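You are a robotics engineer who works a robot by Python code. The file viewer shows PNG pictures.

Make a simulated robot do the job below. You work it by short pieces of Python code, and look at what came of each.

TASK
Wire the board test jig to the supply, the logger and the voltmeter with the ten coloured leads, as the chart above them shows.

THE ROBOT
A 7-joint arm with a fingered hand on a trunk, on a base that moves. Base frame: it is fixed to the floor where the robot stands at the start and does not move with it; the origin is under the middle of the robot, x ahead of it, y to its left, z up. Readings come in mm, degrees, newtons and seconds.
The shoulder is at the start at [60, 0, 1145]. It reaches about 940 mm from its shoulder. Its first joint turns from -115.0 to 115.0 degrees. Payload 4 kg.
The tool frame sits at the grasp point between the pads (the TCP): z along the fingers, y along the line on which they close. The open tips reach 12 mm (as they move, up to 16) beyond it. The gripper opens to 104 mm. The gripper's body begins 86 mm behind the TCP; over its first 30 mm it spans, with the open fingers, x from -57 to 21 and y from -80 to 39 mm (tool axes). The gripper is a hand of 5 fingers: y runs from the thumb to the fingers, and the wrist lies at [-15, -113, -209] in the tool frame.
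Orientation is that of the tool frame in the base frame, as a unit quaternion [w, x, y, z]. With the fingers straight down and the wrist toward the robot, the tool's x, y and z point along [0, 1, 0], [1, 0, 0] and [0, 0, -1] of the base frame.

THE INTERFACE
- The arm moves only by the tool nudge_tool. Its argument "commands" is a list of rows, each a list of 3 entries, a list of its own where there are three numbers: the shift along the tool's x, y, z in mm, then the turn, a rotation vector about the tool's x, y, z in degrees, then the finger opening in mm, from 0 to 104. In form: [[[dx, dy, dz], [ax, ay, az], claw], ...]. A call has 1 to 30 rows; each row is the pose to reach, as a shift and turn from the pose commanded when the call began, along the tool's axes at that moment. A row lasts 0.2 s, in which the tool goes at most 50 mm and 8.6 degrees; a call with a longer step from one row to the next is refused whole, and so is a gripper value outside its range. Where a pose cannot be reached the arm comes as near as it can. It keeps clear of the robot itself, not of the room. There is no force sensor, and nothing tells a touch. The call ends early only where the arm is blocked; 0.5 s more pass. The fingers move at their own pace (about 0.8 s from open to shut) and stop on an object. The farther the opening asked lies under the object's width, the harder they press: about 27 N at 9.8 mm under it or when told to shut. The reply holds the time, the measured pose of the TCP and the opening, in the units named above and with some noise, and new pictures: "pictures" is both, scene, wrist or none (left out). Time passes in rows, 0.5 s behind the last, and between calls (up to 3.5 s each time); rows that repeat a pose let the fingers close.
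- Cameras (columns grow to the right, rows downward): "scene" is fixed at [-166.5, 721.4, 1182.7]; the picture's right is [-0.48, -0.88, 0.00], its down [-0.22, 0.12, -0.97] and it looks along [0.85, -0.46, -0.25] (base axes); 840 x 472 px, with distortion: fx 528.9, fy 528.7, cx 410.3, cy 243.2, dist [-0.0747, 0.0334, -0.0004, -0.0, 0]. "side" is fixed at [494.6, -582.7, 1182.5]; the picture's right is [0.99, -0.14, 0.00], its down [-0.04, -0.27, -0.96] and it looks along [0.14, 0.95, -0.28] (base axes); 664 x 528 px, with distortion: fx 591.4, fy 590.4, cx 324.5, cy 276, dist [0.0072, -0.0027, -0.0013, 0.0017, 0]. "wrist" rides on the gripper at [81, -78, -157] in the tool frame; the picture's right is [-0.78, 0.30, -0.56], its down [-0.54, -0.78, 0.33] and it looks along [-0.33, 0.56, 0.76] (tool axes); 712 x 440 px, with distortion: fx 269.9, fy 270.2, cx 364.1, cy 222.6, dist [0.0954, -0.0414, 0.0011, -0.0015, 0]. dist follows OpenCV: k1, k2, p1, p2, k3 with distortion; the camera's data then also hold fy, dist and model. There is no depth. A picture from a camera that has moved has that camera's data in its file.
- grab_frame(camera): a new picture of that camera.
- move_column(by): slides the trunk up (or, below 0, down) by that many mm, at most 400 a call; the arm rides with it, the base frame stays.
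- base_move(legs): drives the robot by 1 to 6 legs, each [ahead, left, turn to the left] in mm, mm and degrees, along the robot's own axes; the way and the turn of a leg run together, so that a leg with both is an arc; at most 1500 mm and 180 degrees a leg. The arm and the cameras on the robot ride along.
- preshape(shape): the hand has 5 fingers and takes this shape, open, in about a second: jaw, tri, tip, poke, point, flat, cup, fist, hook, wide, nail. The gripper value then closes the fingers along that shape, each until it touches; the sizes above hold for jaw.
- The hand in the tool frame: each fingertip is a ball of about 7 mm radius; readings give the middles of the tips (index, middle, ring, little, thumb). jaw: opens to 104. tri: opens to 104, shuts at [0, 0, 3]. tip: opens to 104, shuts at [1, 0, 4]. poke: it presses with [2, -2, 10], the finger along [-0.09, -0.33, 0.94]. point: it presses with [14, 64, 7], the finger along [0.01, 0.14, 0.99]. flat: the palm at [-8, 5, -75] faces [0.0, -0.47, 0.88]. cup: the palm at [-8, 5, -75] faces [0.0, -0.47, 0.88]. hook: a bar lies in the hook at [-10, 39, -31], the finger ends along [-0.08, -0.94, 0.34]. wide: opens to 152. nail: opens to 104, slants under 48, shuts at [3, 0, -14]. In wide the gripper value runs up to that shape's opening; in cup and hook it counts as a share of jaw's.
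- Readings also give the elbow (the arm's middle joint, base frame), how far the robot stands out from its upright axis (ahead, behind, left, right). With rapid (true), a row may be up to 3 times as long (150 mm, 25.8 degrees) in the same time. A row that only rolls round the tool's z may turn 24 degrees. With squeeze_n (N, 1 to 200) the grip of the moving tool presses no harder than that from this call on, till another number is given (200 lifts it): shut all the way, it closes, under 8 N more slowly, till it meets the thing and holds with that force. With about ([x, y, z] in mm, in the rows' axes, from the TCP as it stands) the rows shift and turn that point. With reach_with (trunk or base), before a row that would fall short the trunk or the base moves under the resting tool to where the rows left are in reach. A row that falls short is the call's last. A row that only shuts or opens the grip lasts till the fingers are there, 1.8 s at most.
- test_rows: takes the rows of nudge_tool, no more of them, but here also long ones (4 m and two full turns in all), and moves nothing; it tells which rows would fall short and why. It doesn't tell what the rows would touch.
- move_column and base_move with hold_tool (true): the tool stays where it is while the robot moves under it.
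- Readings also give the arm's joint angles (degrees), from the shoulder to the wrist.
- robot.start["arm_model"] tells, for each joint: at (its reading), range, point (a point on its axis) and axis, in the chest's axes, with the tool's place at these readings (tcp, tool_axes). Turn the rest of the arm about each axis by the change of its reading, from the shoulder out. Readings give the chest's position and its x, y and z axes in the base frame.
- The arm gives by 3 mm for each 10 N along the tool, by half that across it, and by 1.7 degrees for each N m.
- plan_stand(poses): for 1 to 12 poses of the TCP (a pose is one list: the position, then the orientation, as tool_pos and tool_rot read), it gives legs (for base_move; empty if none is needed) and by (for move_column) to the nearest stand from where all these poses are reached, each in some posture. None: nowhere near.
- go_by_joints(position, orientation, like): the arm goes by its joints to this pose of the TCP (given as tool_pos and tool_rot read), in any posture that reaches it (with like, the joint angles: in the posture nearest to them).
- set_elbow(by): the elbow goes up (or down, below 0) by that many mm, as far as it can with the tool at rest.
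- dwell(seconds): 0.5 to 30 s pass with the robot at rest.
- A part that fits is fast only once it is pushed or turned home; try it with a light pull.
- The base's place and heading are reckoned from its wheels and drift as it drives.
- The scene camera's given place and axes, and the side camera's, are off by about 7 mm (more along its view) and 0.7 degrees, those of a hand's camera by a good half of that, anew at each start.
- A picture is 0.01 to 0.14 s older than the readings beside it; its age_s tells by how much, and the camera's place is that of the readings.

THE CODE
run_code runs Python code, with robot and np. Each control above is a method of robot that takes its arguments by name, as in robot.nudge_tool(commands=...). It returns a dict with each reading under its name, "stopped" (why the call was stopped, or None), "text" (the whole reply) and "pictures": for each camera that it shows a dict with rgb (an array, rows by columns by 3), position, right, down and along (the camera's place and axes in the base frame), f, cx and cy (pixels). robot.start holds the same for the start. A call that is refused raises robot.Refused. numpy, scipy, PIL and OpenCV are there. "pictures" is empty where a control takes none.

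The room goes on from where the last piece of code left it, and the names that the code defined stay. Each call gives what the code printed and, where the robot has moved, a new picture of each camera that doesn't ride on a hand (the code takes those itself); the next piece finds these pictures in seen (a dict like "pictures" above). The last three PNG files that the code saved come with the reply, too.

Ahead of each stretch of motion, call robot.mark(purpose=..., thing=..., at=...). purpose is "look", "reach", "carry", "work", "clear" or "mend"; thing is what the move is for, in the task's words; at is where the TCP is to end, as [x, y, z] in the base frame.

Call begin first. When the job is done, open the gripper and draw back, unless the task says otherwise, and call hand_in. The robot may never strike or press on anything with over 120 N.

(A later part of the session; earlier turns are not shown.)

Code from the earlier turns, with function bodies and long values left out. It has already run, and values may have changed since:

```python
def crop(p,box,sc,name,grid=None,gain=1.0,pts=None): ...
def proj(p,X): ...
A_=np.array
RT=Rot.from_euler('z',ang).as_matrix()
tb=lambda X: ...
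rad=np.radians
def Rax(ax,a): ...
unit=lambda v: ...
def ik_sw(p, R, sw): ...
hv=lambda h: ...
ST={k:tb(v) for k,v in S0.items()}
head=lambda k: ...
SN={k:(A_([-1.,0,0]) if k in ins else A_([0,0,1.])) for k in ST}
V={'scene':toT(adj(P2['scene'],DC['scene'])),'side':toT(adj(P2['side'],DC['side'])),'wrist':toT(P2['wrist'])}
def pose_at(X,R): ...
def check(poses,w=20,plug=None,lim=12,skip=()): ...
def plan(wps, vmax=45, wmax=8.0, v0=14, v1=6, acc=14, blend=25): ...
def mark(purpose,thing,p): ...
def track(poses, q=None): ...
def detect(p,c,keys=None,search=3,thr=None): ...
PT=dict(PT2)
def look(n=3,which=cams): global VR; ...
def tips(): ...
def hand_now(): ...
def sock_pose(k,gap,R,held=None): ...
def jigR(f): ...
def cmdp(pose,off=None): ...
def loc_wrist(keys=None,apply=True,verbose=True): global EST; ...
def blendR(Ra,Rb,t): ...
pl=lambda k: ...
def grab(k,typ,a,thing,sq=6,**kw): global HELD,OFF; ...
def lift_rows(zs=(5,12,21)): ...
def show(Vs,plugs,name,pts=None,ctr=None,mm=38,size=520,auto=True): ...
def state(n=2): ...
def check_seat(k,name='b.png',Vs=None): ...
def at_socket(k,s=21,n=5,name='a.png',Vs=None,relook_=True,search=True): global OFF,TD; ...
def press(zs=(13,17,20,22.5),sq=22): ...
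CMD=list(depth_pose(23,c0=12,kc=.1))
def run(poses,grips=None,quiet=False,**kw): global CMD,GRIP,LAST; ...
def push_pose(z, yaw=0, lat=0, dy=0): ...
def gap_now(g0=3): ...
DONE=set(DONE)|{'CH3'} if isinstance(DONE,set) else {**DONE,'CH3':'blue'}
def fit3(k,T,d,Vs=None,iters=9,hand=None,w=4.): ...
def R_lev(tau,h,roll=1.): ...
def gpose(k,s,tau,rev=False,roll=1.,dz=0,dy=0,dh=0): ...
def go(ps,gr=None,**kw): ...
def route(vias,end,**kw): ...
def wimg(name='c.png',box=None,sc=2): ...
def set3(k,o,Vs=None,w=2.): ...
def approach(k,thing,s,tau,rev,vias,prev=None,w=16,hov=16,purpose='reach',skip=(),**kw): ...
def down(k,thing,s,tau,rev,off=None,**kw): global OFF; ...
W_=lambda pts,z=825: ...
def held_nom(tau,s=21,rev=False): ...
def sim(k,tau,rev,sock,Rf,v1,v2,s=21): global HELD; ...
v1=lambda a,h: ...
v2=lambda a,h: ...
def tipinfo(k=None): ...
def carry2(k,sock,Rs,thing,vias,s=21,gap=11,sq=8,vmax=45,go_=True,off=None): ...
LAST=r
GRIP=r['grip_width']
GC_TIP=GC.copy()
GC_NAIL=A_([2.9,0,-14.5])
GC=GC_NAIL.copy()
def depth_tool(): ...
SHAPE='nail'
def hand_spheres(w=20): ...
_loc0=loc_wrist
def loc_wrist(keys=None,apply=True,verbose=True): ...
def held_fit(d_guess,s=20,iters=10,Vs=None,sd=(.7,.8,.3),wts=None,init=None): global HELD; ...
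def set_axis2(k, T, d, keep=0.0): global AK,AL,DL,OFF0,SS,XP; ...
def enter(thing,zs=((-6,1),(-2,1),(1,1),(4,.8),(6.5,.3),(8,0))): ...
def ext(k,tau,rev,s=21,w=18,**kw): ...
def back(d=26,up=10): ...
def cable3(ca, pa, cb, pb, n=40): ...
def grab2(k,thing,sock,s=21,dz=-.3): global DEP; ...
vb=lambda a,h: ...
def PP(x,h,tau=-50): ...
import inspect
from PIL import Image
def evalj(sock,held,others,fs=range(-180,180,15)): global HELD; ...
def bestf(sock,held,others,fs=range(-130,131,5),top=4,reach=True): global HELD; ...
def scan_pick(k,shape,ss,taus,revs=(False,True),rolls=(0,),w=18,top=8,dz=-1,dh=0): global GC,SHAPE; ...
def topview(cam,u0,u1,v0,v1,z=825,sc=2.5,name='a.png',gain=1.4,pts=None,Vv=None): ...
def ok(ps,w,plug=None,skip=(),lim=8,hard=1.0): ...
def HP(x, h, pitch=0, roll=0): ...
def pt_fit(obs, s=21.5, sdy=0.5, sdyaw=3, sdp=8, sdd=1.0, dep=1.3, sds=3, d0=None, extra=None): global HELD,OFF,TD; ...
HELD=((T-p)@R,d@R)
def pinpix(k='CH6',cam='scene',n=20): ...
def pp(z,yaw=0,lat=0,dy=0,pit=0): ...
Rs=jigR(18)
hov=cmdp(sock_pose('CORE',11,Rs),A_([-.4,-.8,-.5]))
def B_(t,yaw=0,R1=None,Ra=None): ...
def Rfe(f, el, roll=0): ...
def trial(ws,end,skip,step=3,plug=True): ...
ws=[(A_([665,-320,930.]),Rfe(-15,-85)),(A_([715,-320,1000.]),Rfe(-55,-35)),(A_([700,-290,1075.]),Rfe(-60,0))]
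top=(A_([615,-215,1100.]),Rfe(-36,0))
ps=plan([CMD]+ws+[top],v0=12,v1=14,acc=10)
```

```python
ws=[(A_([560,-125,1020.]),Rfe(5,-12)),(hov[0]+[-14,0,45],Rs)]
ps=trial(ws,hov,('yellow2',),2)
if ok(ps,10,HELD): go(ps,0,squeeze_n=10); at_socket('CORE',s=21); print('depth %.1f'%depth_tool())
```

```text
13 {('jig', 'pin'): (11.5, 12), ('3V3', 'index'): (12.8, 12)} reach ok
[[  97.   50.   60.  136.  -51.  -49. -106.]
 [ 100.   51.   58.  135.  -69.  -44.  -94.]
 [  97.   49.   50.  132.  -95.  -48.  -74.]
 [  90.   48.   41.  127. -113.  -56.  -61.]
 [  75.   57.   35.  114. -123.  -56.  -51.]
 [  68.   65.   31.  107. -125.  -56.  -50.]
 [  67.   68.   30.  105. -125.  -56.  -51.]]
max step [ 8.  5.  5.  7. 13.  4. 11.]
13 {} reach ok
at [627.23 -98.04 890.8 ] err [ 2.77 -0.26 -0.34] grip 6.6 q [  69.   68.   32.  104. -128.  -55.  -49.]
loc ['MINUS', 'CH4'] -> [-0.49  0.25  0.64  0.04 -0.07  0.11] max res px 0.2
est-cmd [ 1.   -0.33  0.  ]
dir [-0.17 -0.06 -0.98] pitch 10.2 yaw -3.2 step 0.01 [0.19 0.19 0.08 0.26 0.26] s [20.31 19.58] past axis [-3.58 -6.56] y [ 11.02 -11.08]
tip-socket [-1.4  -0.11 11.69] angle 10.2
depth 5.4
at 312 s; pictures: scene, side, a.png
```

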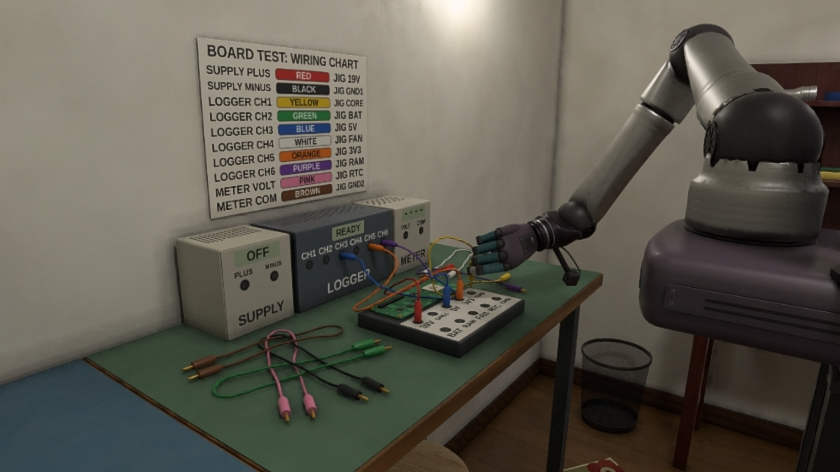

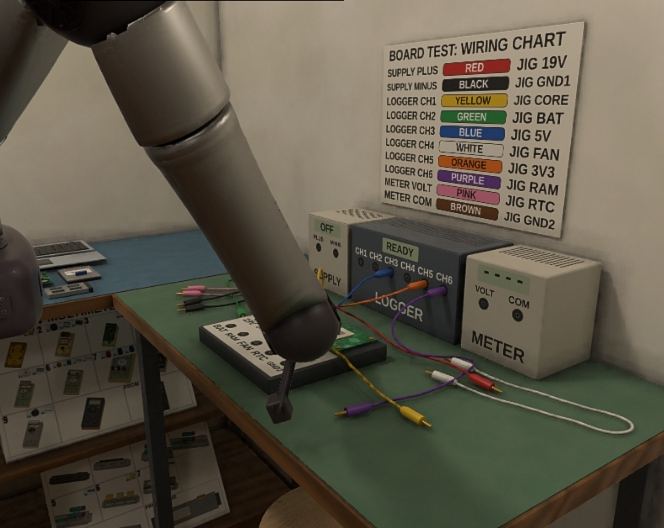

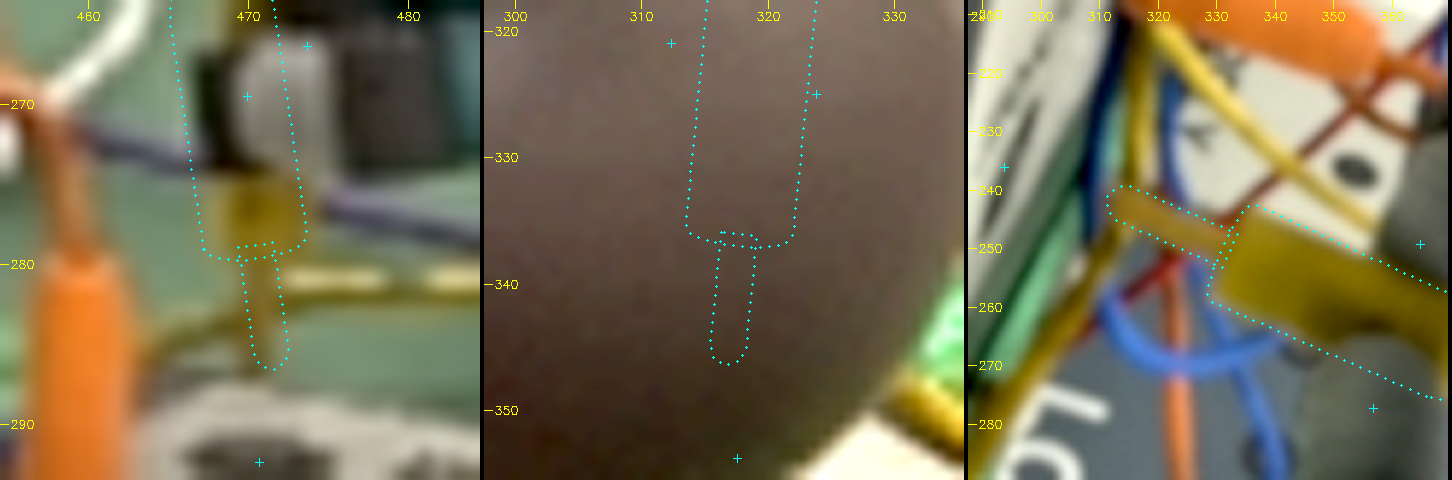

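```python
HELD=held_nom(20.5,21); HELD=(HELD[0]+[0,-3,1.7],unit(HELD[1]+[0,-.05,0])); DEP=1.9
def views(k=None,n=15,cams_=('scene','wrist','side'),mm=34,size=620,relook_=True,gain=1.8):
    if relook_: look(n); loc_wrist()
    p,R=EST; T0,d0=p+R@HELD[0],R@HELD[1]; P_=[T0-d0*x for x in (0,15,50)]+([ST[k]] if k else [])
    for c,nm in zip(cams_,('a.png','b.png','c.png')):
        X=T0-d0*20; uv=proj(V[c],X)[0]; hw=int(mm*V[c]['f']/np.linalg.norm(X-V[c]['position'])); x0,y0=int(uv[0])-hw,int(uv[1])-hw
        crop(np.clip(V[c]['rgb'],0,255).astype('uint8'),(x0,y0,x0+2*hw,y0+2*hw),int(size/hw/1.5),nm,grid=5 if hw<40 else 10,gain=gain,pts=proj(V[c],A_(P_))); print(c,proj(V[c],A_(P_)).round(1).tolist())
views('CORE',cams_=('scene','wrist'),mm=40)
```

```text
loc ['MINUS', 'CH4'] -> [-0.49  0.26  0.65  0.04 -0.07  0.11] max res px 0.2
scene [[470.3, 286.7], [470.7, 279.0], [471.4, 260.7], [470.7, 292.4]]
wrist [[309.0, 243.7], [330.7, 251.6], [380.0, 269.6], [293.7, 236.1]]
at 312 s; pictures: a.png, b.png
```

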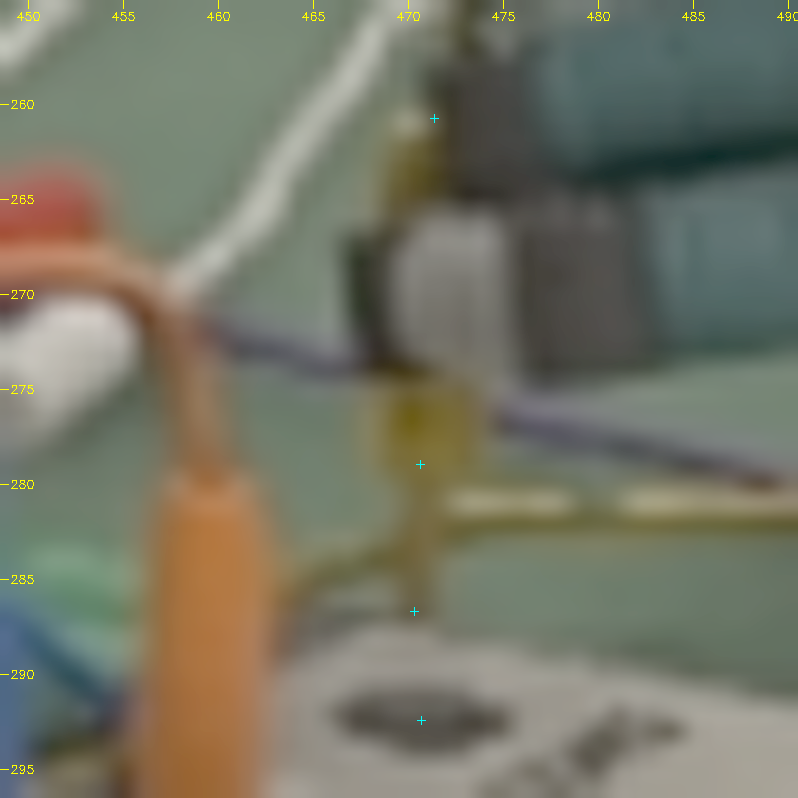

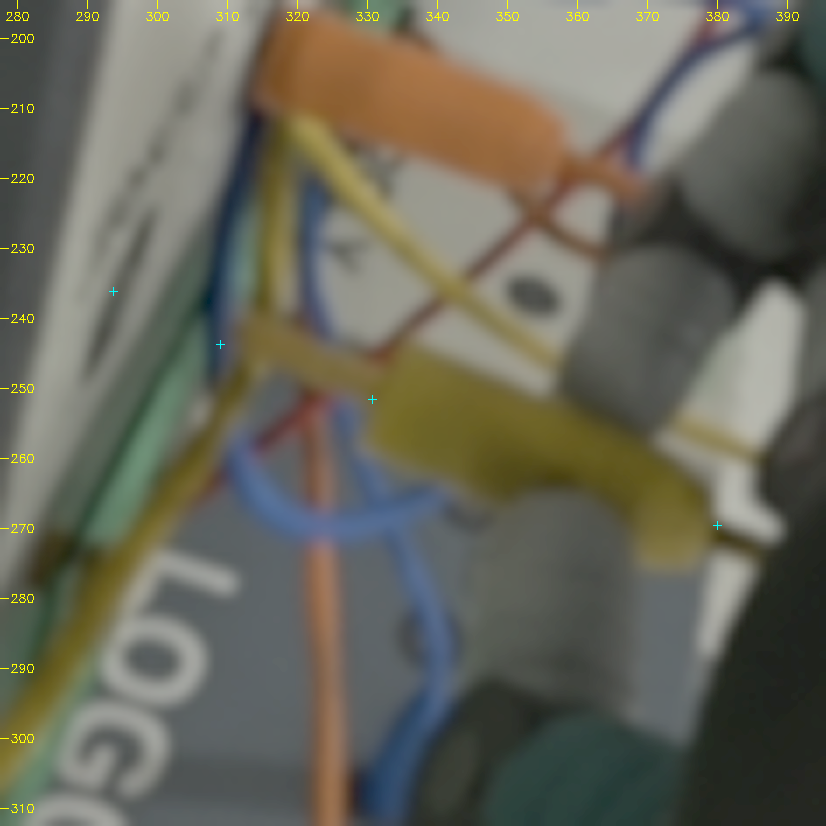

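```python
T,d=pt_fit([('scene',0,(470.5,287.2),.4),('scene',15,(470.6,279.2),.35),('scene',44,(471,263.5),.8),('wrist',0,(311,242.3),.6),('wrist',15,(332,251),.6),('wrist',50,(379.5,270.5),1)],s=20.5,dep=1.9)
print(T-ST['CORE'],d); show({c:V[c] for c in('scene','wrist')},[(T,d)],'a.png',np.vstack([tips(),ST['CORE']]),mm=34,ctr=T-d*22,size=560)
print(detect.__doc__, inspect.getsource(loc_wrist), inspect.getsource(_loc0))
set_axis2('CORE',T,d,keep=3)
```

```text
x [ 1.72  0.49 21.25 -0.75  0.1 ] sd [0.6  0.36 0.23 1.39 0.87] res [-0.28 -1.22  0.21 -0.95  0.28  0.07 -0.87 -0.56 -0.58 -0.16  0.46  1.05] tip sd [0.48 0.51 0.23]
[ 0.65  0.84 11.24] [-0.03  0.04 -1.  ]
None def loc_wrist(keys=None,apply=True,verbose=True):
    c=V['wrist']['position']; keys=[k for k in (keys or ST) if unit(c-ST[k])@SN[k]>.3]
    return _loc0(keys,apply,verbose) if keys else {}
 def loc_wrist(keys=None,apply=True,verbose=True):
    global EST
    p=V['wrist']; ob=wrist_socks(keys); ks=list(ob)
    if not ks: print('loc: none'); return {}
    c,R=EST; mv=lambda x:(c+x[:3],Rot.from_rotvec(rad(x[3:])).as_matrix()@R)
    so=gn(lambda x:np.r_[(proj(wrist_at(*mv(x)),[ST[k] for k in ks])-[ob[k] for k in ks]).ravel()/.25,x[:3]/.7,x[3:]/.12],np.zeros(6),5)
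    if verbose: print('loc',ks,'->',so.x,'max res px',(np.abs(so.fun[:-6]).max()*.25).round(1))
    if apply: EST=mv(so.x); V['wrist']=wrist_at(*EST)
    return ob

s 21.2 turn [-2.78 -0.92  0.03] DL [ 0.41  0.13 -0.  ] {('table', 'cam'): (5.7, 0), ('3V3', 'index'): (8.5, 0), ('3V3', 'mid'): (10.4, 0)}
at 312 s; pictures: a.png
```

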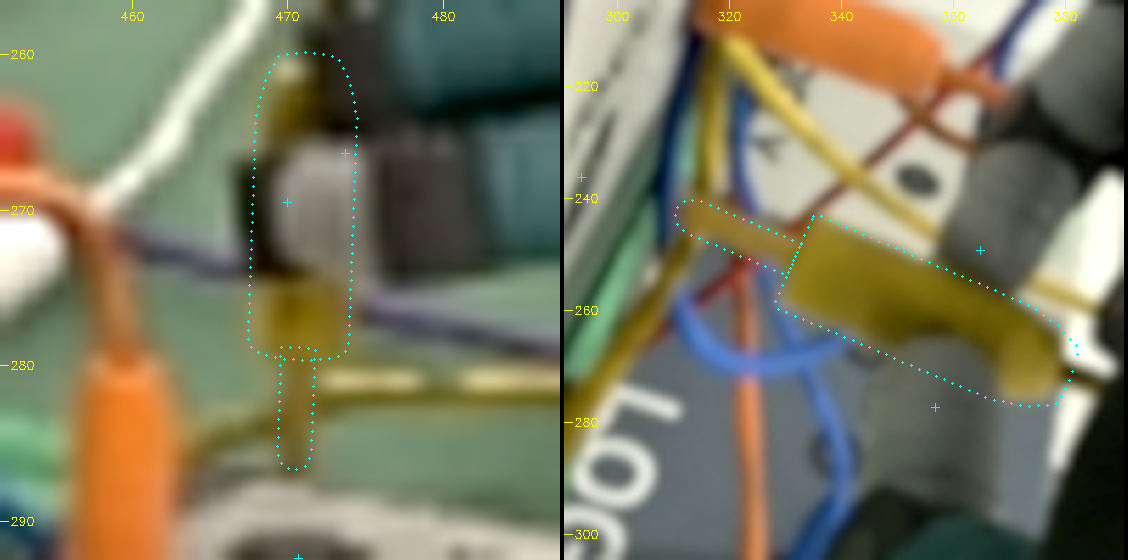

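```python
enter('yellow lead'); show({c:V[c] for c in('scene','wrist')},[(ST[AK]-SN[AK]*8,-SN[AK])],'a.png',tips(),mm=30,ctr=ST[AK]+SN[AK]*20,size=560)
```

```text
give -0.0 (lat -1.3, y 0.3) tips over panel [27.61 29.96] past axis [-2.98 -4.92] y [11.26 -9.95]
at 314 s; pictures: scene, side, a.png
```

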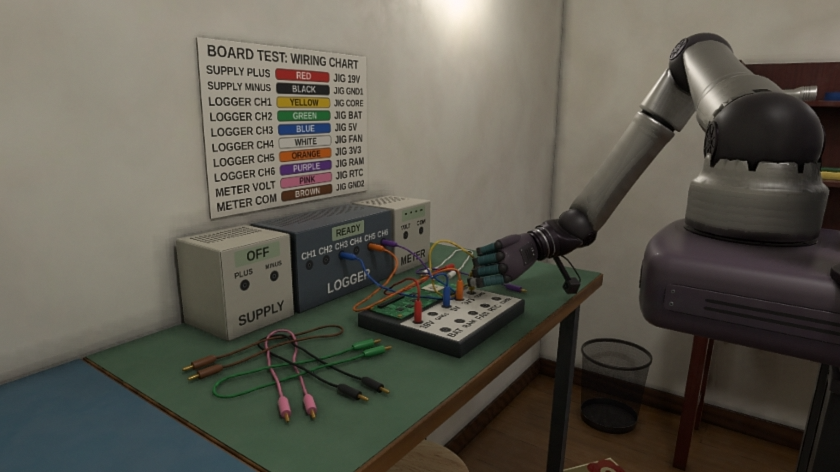

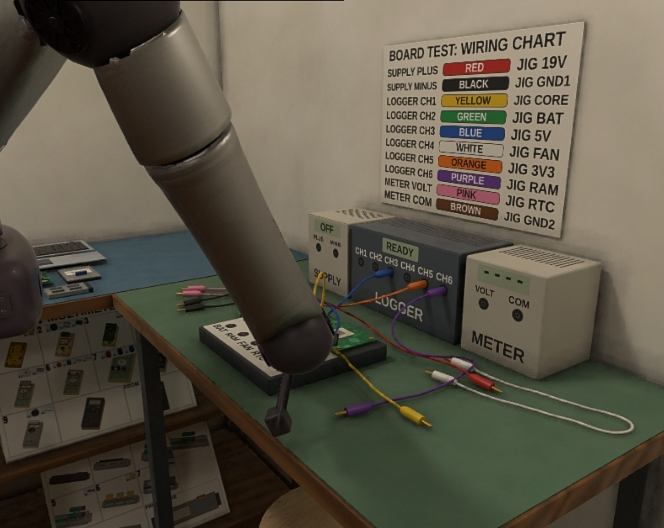

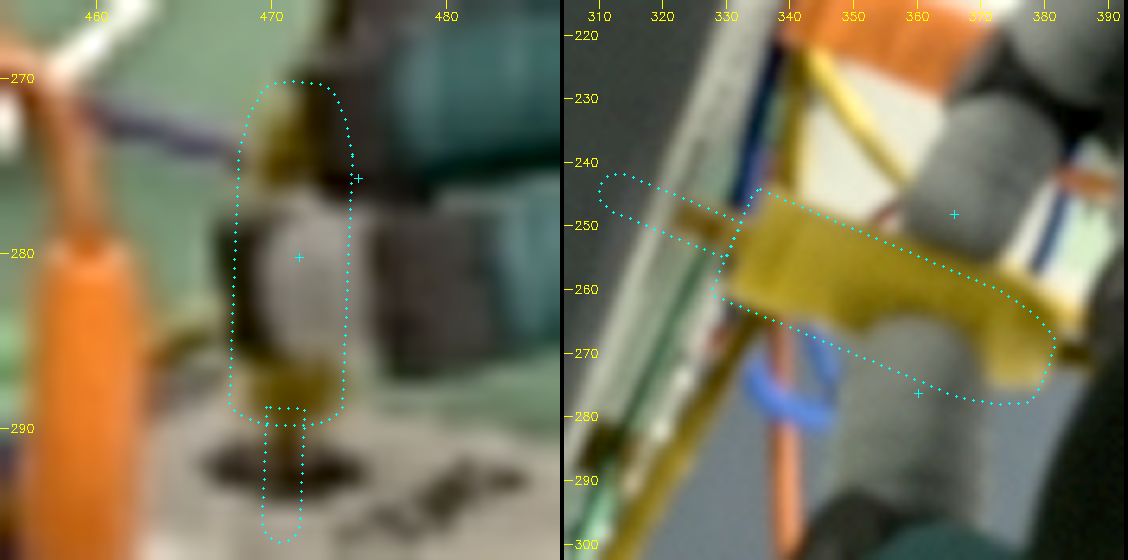

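```python
def home(l=0,dy=0,yaw=(0,1,2,3),zs=(8,11.5,15.5,19.3),pit=0,cams_=None):
    run([pp(z,y_,l,dy,pit*min(1,(z-8)/8)) for z,y_ in zip(zs,yaw)],0,squeeze_n=22); state(8)
    Vs={c:V[c] for c in (cams_ or V)}; show(Vs,[(ST[AK]-SN[AK]*15,-SN[AK])],'a.png',tips(),mm=28,ctr=ST[AK]+SN[AK]*16,size=520)
home(1.3,-.5,cams_=('scene','wrist'))
```

```text
at [623.33 -97.59 863.3 ] err [-0.87 -0.53  2.76] grip 6.0 q [  68.   73.   31.  102. -129.  -54.  -50.]
loc: none
  give 2.2 (lat -1.6, y 0.6) tips over panel [17.78 21.08] past axis [-1.68 -2.87] y [ 10.73 -10.07]
at 316 s; pictures: scene, side, a.png
```

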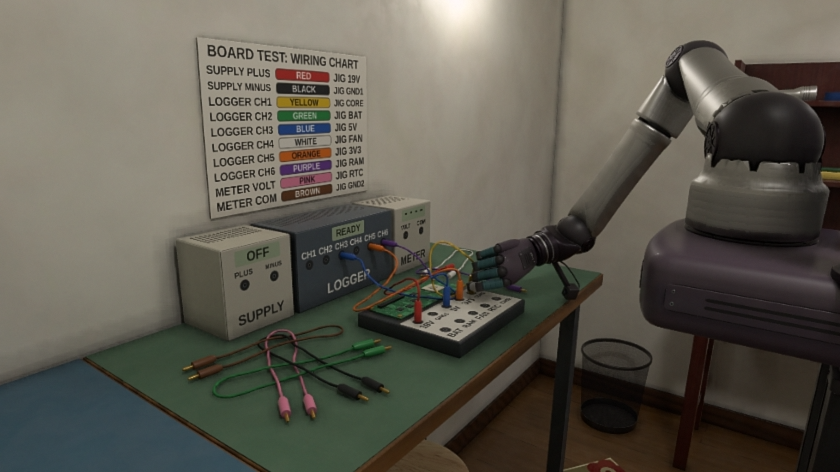

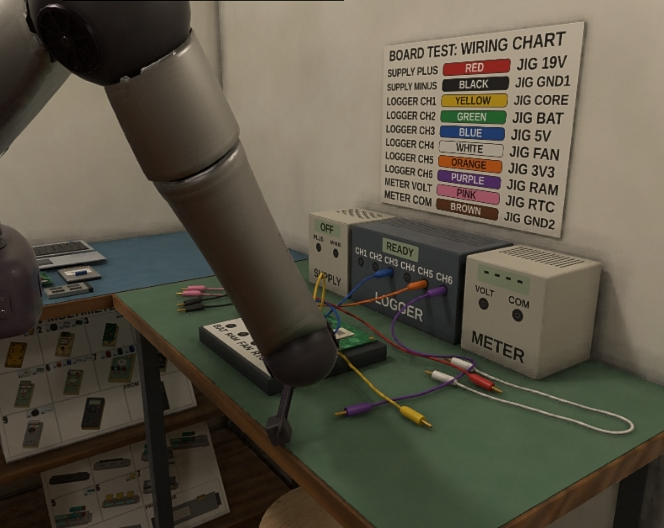

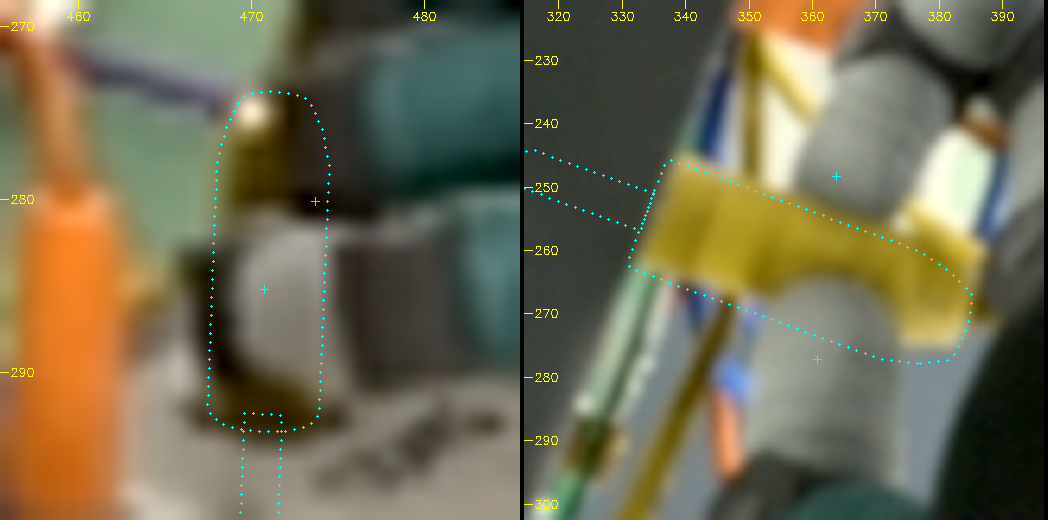

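```python
W0=V['wrist']['rgb'].copy(); run([pp(16.5,2,1.3,-.8),pp(14,1.5,1.3,-.8)],0,quiet=True); state(8)
Image.fromarray(np.hstack([crop(np.clip(w,0,255).astype('uint8'),(315,225,400,295),8,None,grid=10,gain=1.9) for w in (W0,V['wrist']['rgb'])])).save('b.png')
_=topview('scene',470,900,60,450,z=825,sc=2.6,name='a.png')
```

```text
loc: none
  give -0.6 (lat 0.6, y -0.1) tips over panel [19.53 19.95] past axis [ 0.94 -0.66] y [  9.95 -11.37]
at 317 s; pictures: scene, side, b.png, a.png
```

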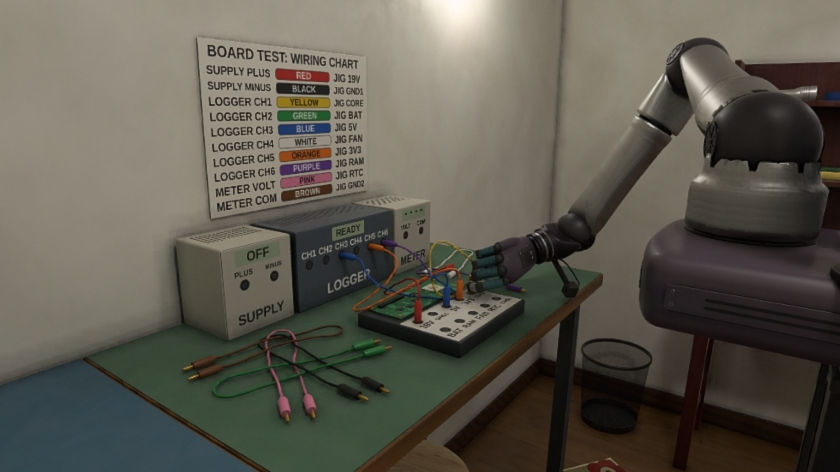

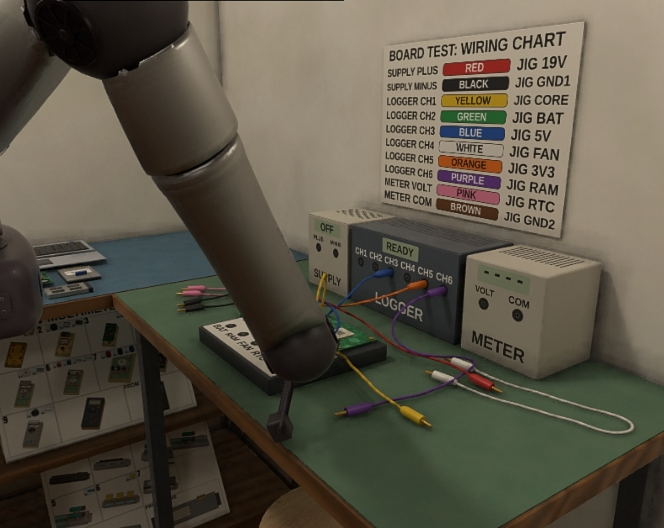

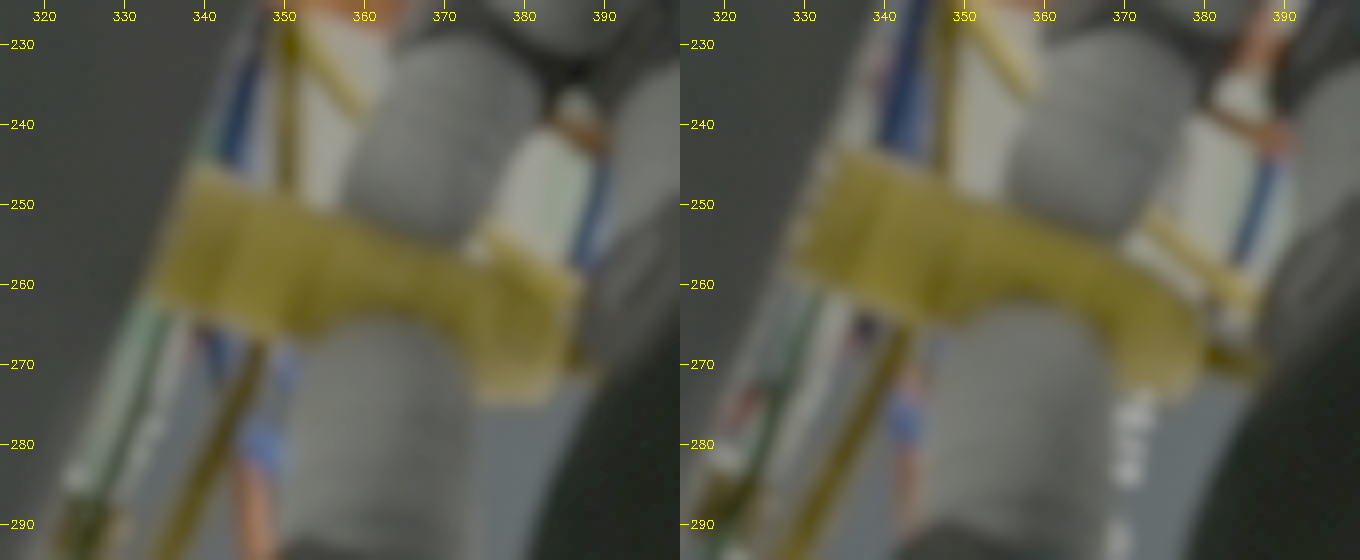

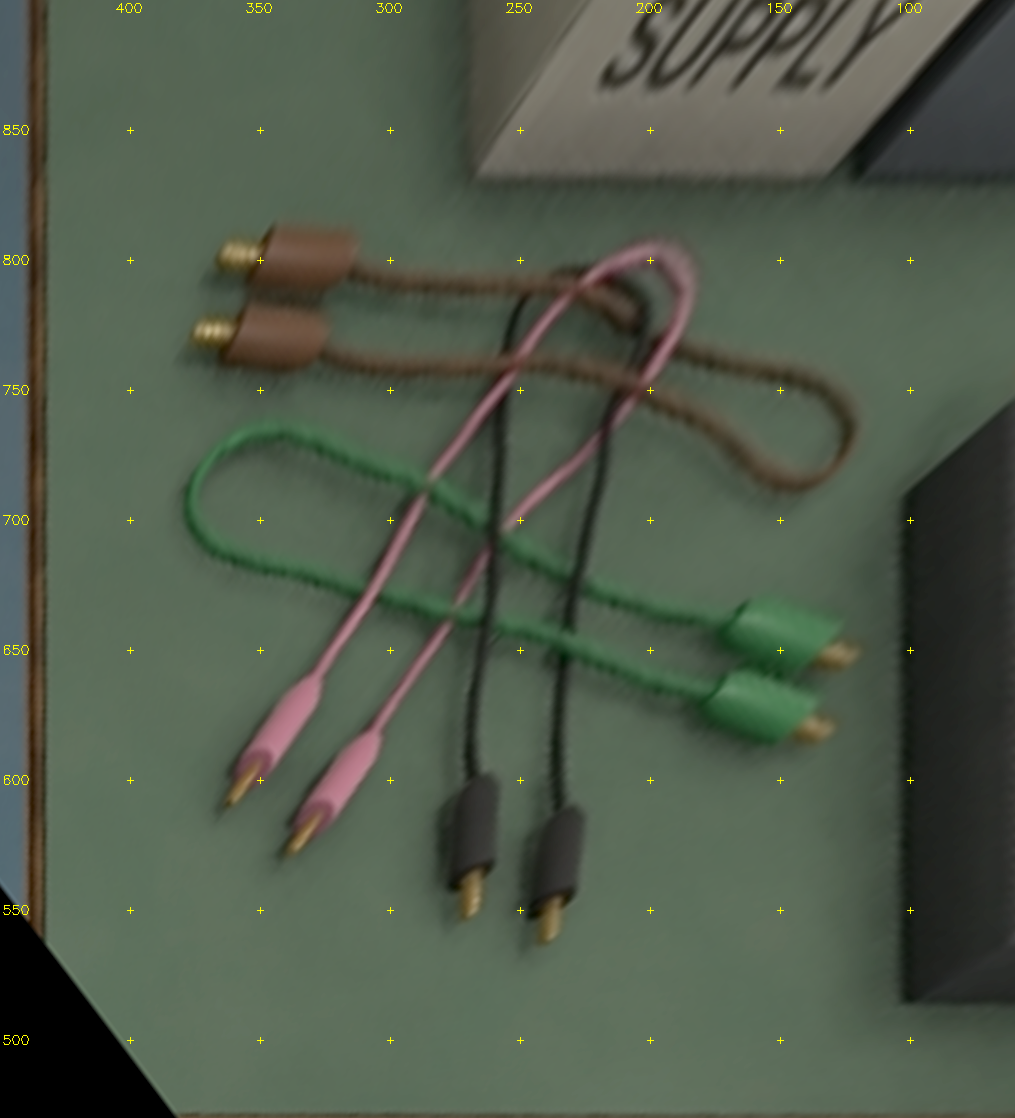

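```python
DONE['CORE']='yellow'
look(30,which=('scene','side')) if False else look(30)
im=np.clip(V['scene']['rgb'],0,255).astype('uint8')
crop(im,(240,318,350,368),13,'a.png',grid=10,gain=1.7); crop(im,(245,345,345,395),14,'b.png',grid=10,gain=1.7)
crop(np.clip(V['side']['rgb'],0,255).astype('uint8'),(165,262,275,320),12,'c.png',grid=10,gain=1.6)
```

```text
at 317 s; pictures: a.png, b.png, c.png
```

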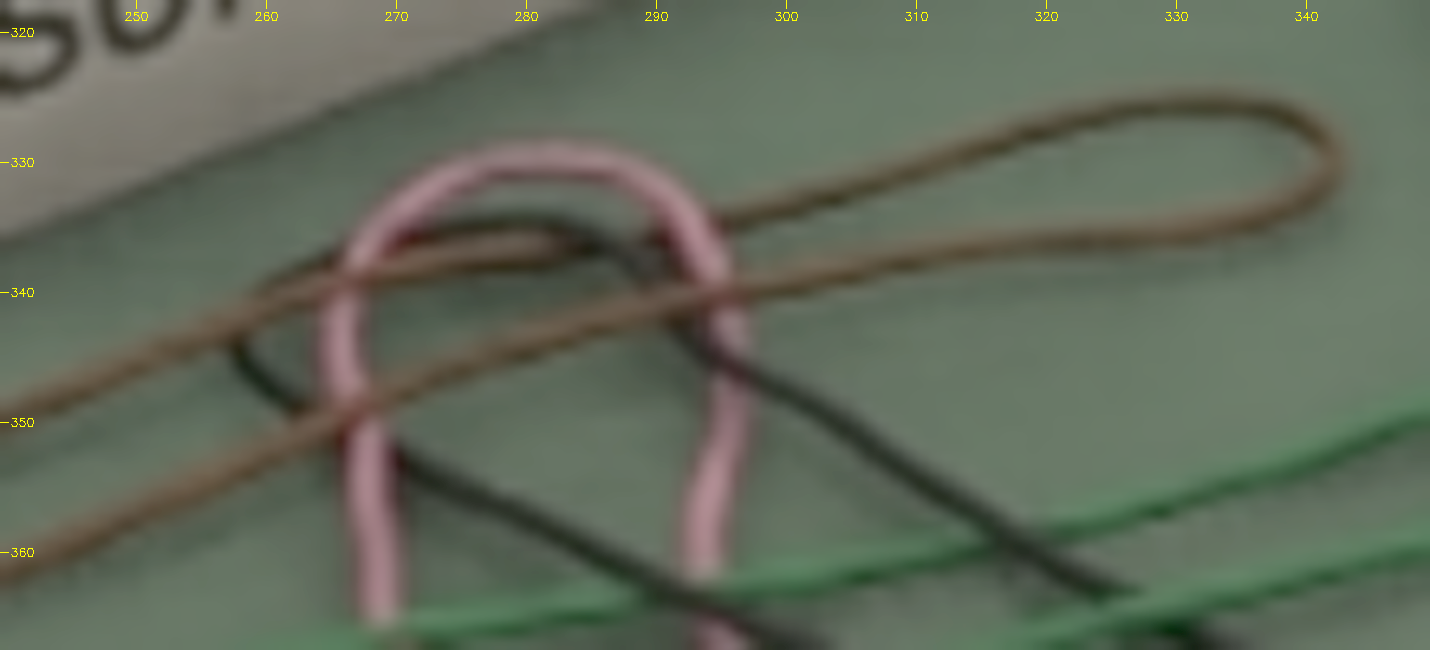

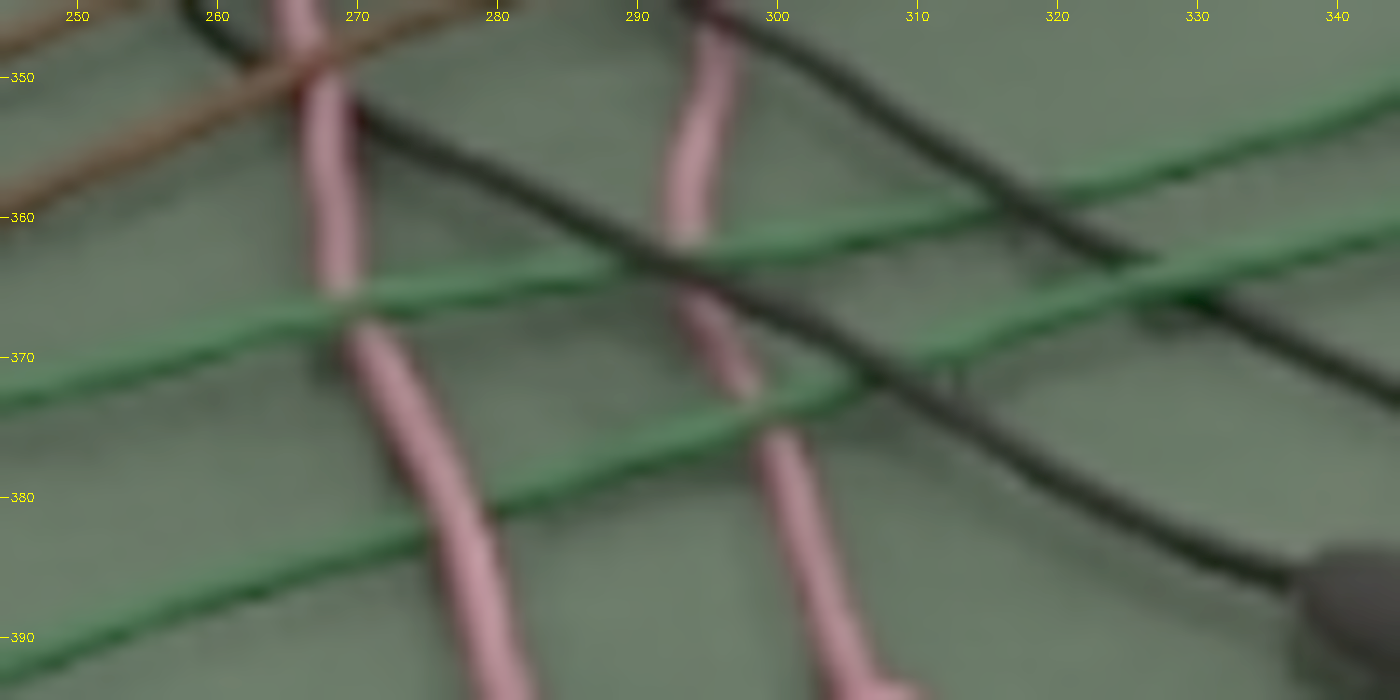

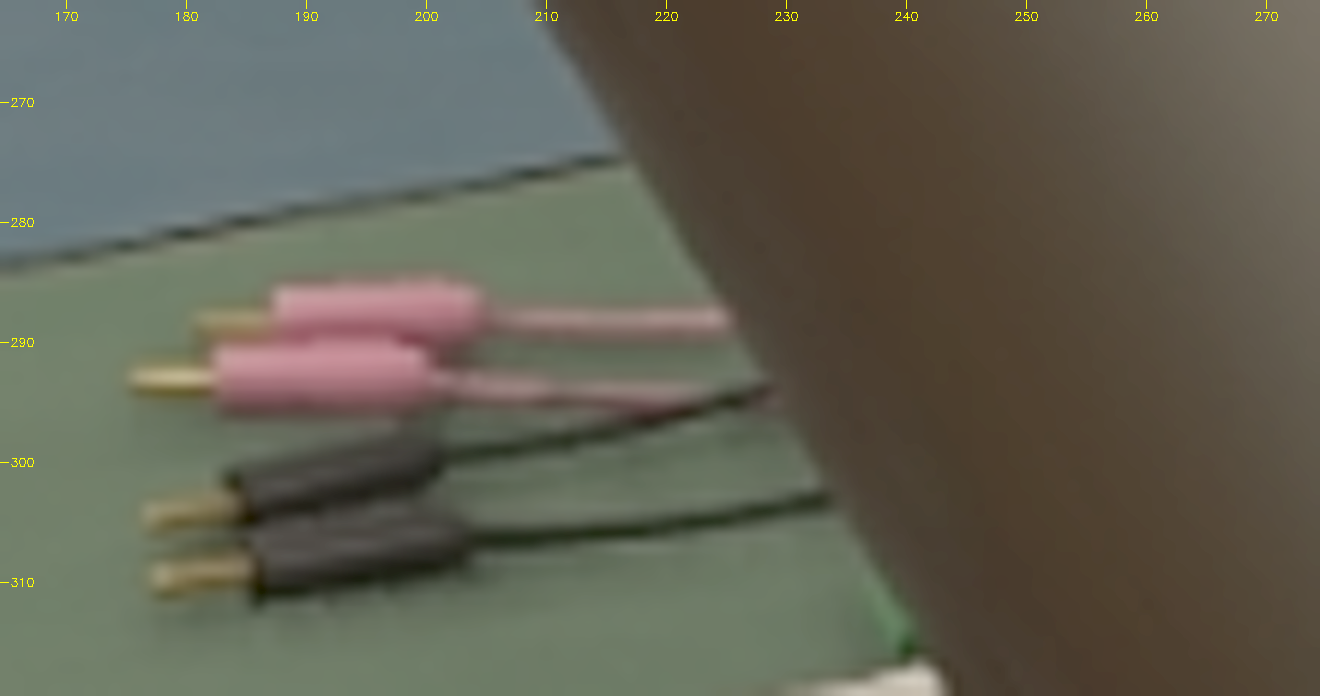

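```python
Vs={'scene':V['scene']}
for k in ('brown1','brown2','pink1','pink2','black1','black2','green1','green2'): print(k,PT[k][0].round(1),PT[k][1].round(1),round(head(k),1))
show(Vs,[pl('brown1'),pl('brown2')],'a.png',mm=50,size=600)
def fams(p,R,sws=(0,)):
    pc=tb(LAST['chest position']); Rc=RT.T@A_(LAST['chest axes']).T
    for sw in sws:
        for q in ik_sw((p-pc)@Rc,Rc.T@R,sw)[0][:2]: print('  sw',sw,q.round())
def shape(s):
    global SHAPE,GC,LAST,GRIP
    LAST=robot.preshape(shape=s); SHAPE=s; GC=GC_NAIL if s=='nail' else GC_TIP; GRIP=104; print(LAST['fingertips'],LAST['grip_width'])
SHAPE,GC='tip',GC_TIP
for tau in (0,15):
    gp=gpose('brown2',10,tau,False); print('pick',tau,check([gp],16,None,15,skip=('brown2',))); fams(*gp)
    e_=pose_at(A_([515,165,830.]),R_lev(tau,145,1)); print('lay',check([e_],16,None,15)); fams(*e_)
SHAPE,GC='nail',GC_NAIL
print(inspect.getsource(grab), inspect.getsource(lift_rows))
```

```text
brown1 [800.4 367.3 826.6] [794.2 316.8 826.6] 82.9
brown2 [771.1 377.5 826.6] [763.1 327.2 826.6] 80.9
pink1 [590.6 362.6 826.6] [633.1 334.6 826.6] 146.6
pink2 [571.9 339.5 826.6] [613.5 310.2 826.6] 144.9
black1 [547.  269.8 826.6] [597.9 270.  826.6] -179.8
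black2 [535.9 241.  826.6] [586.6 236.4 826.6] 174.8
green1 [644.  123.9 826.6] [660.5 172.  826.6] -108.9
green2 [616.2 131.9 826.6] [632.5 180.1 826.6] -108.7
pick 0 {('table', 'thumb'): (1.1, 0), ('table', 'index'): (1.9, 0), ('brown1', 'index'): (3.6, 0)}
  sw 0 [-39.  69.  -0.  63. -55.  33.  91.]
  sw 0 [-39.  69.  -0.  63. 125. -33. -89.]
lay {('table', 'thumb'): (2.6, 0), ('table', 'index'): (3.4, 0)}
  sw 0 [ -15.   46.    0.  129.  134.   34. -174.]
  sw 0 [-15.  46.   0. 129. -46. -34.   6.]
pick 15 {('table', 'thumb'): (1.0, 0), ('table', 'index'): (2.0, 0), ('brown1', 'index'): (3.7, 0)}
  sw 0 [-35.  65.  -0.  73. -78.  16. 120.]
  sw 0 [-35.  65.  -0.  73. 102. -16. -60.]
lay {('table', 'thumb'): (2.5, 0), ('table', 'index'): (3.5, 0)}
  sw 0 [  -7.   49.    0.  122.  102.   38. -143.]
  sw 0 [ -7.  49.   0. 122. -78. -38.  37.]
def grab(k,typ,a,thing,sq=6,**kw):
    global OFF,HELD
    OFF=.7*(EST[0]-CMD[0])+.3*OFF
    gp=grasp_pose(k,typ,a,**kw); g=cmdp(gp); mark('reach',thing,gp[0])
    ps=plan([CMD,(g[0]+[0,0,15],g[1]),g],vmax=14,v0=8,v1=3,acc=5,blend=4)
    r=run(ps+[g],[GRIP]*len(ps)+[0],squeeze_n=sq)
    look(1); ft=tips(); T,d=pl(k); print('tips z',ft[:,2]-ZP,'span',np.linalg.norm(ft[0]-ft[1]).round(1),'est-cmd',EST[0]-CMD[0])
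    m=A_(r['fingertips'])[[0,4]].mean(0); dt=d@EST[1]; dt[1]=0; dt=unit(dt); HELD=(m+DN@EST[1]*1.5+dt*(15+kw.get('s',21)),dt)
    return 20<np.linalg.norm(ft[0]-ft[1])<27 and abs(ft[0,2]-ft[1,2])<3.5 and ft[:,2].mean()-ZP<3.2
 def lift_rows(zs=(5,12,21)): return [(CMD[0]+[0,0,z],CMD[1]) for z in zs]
at 317 s; pictures: a.png
```

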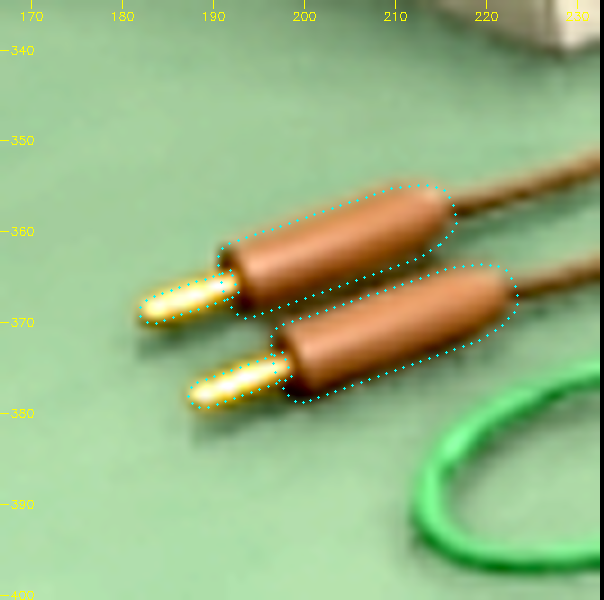

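```python
SHAPE,GC='tip',GC_TIP; gp=gpose('brown2',10,12,False); SHAPE,GC='nail',GC_NAIL
hi=(gp[0]+[-5,-5,70],gp[1])
ps=route([(back(28,6),0),(back(50,70),.1),(A_([640,120,1010.]),.6)],hi,v0=8,acc=11,v1=10)
ok(ps[1:],18,skip=('CORE',),lim=20); Q=track(ps); print(Q[::2].round(),Q[-1].round())
```

```text
20 {} reach ok
[[  69.   71.   31.  104. -129.  -53.  -52.]
 [  75.   65.   34.  111. -129.  -53.  -48.]
 [  77.   54.   37.  122. -113.  -50.  -42.]
 [  75.   52.   46.  132.  -86.  -39.  -47.]
 [  62.   46.   49.  137.  -49.  -40.  -54.]
 [  44.   37.   49.  137.  -16.  -41.  -51.]
 [  27.   33.   48.  131.   15.  -38.  -51.]
 [   9.   42.   43.  117.   40.  -39.  -56.]
 [  -0.   52.   43.  100.   61.  -42.  -64.]
 [  -6.   62.   45.   84.   76.  -45.  -70.]
 [  -9.   67.   47.   76.   81.  -46.  -73.]] [ -9.  67.  47.  76.  81. -46. -73.]
at 317 s; pictures: scene, side
```

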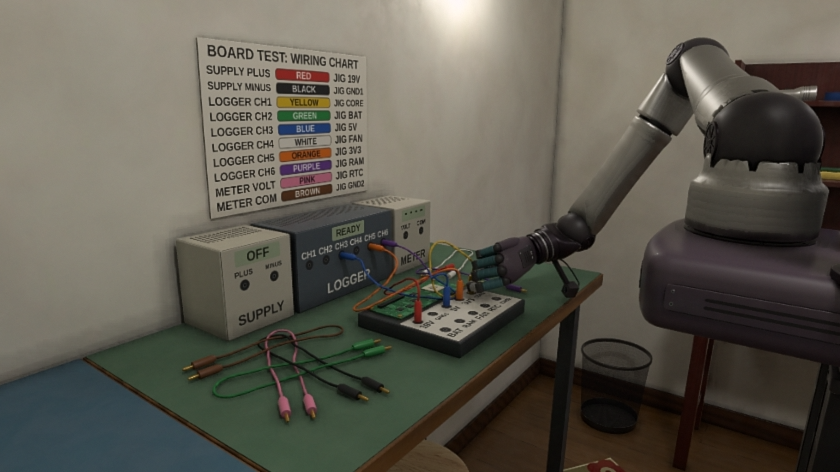

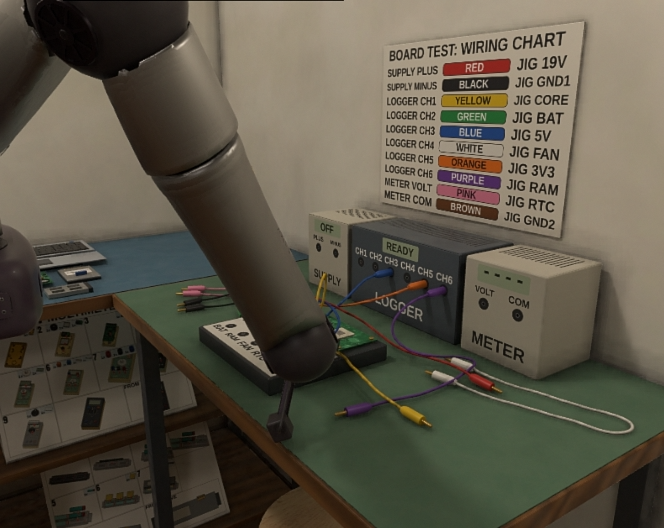

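```python
mark('clear','yellow lead',ps[2][0]); run([CMD],18,quiet=True); mark('reach','brown lead',gp[0]); go(ps,18); shape('tip')
look(6); loc_wrist(); check_seat('CORE'); wimg('c.png')
for k in ('brown2','brown1'): fit3(k,*pl(k),hand=hand_now(),w=2,Vs={c:V[c] for c in('scene','wrist')})
crop(np.clip(V['side']['rgb'],0,255).astype('uint8'),(230,260,520,440),5,'a.png',grid=20,gain=1.5)
```

```text
at [762.27 348.97 901.6 ] err [-0.26  1.84  0.14] grip 18.6 q [ -8.  67.  48.  77.  79. -48. -72.]
[[0.1, 55.2, 3.2], [-8.0, -3.3, -48.0], [-25.3, -7.0, -54.6], [-35.9, -7.3, -61.9], [0.5, -58.0, 2.8]] 93.1
loc: none
  gap -1.3 dir [-0.01  0.02 -1.  ] step 0.00 [0.1  0.15 0.21 0.32 0.23]
brown2 [773.38 377.27 825.28] [767.35 327.64 825.1 ] head 83.1 pitch 0.2 0.0
brown1 [803.89 366.72 824.7 ] [797.05 317.22 826.22] head 82.1 pitch -1.7 0.0
at 332 s; pictures: scene, side, b.png, c.png, a.png
```

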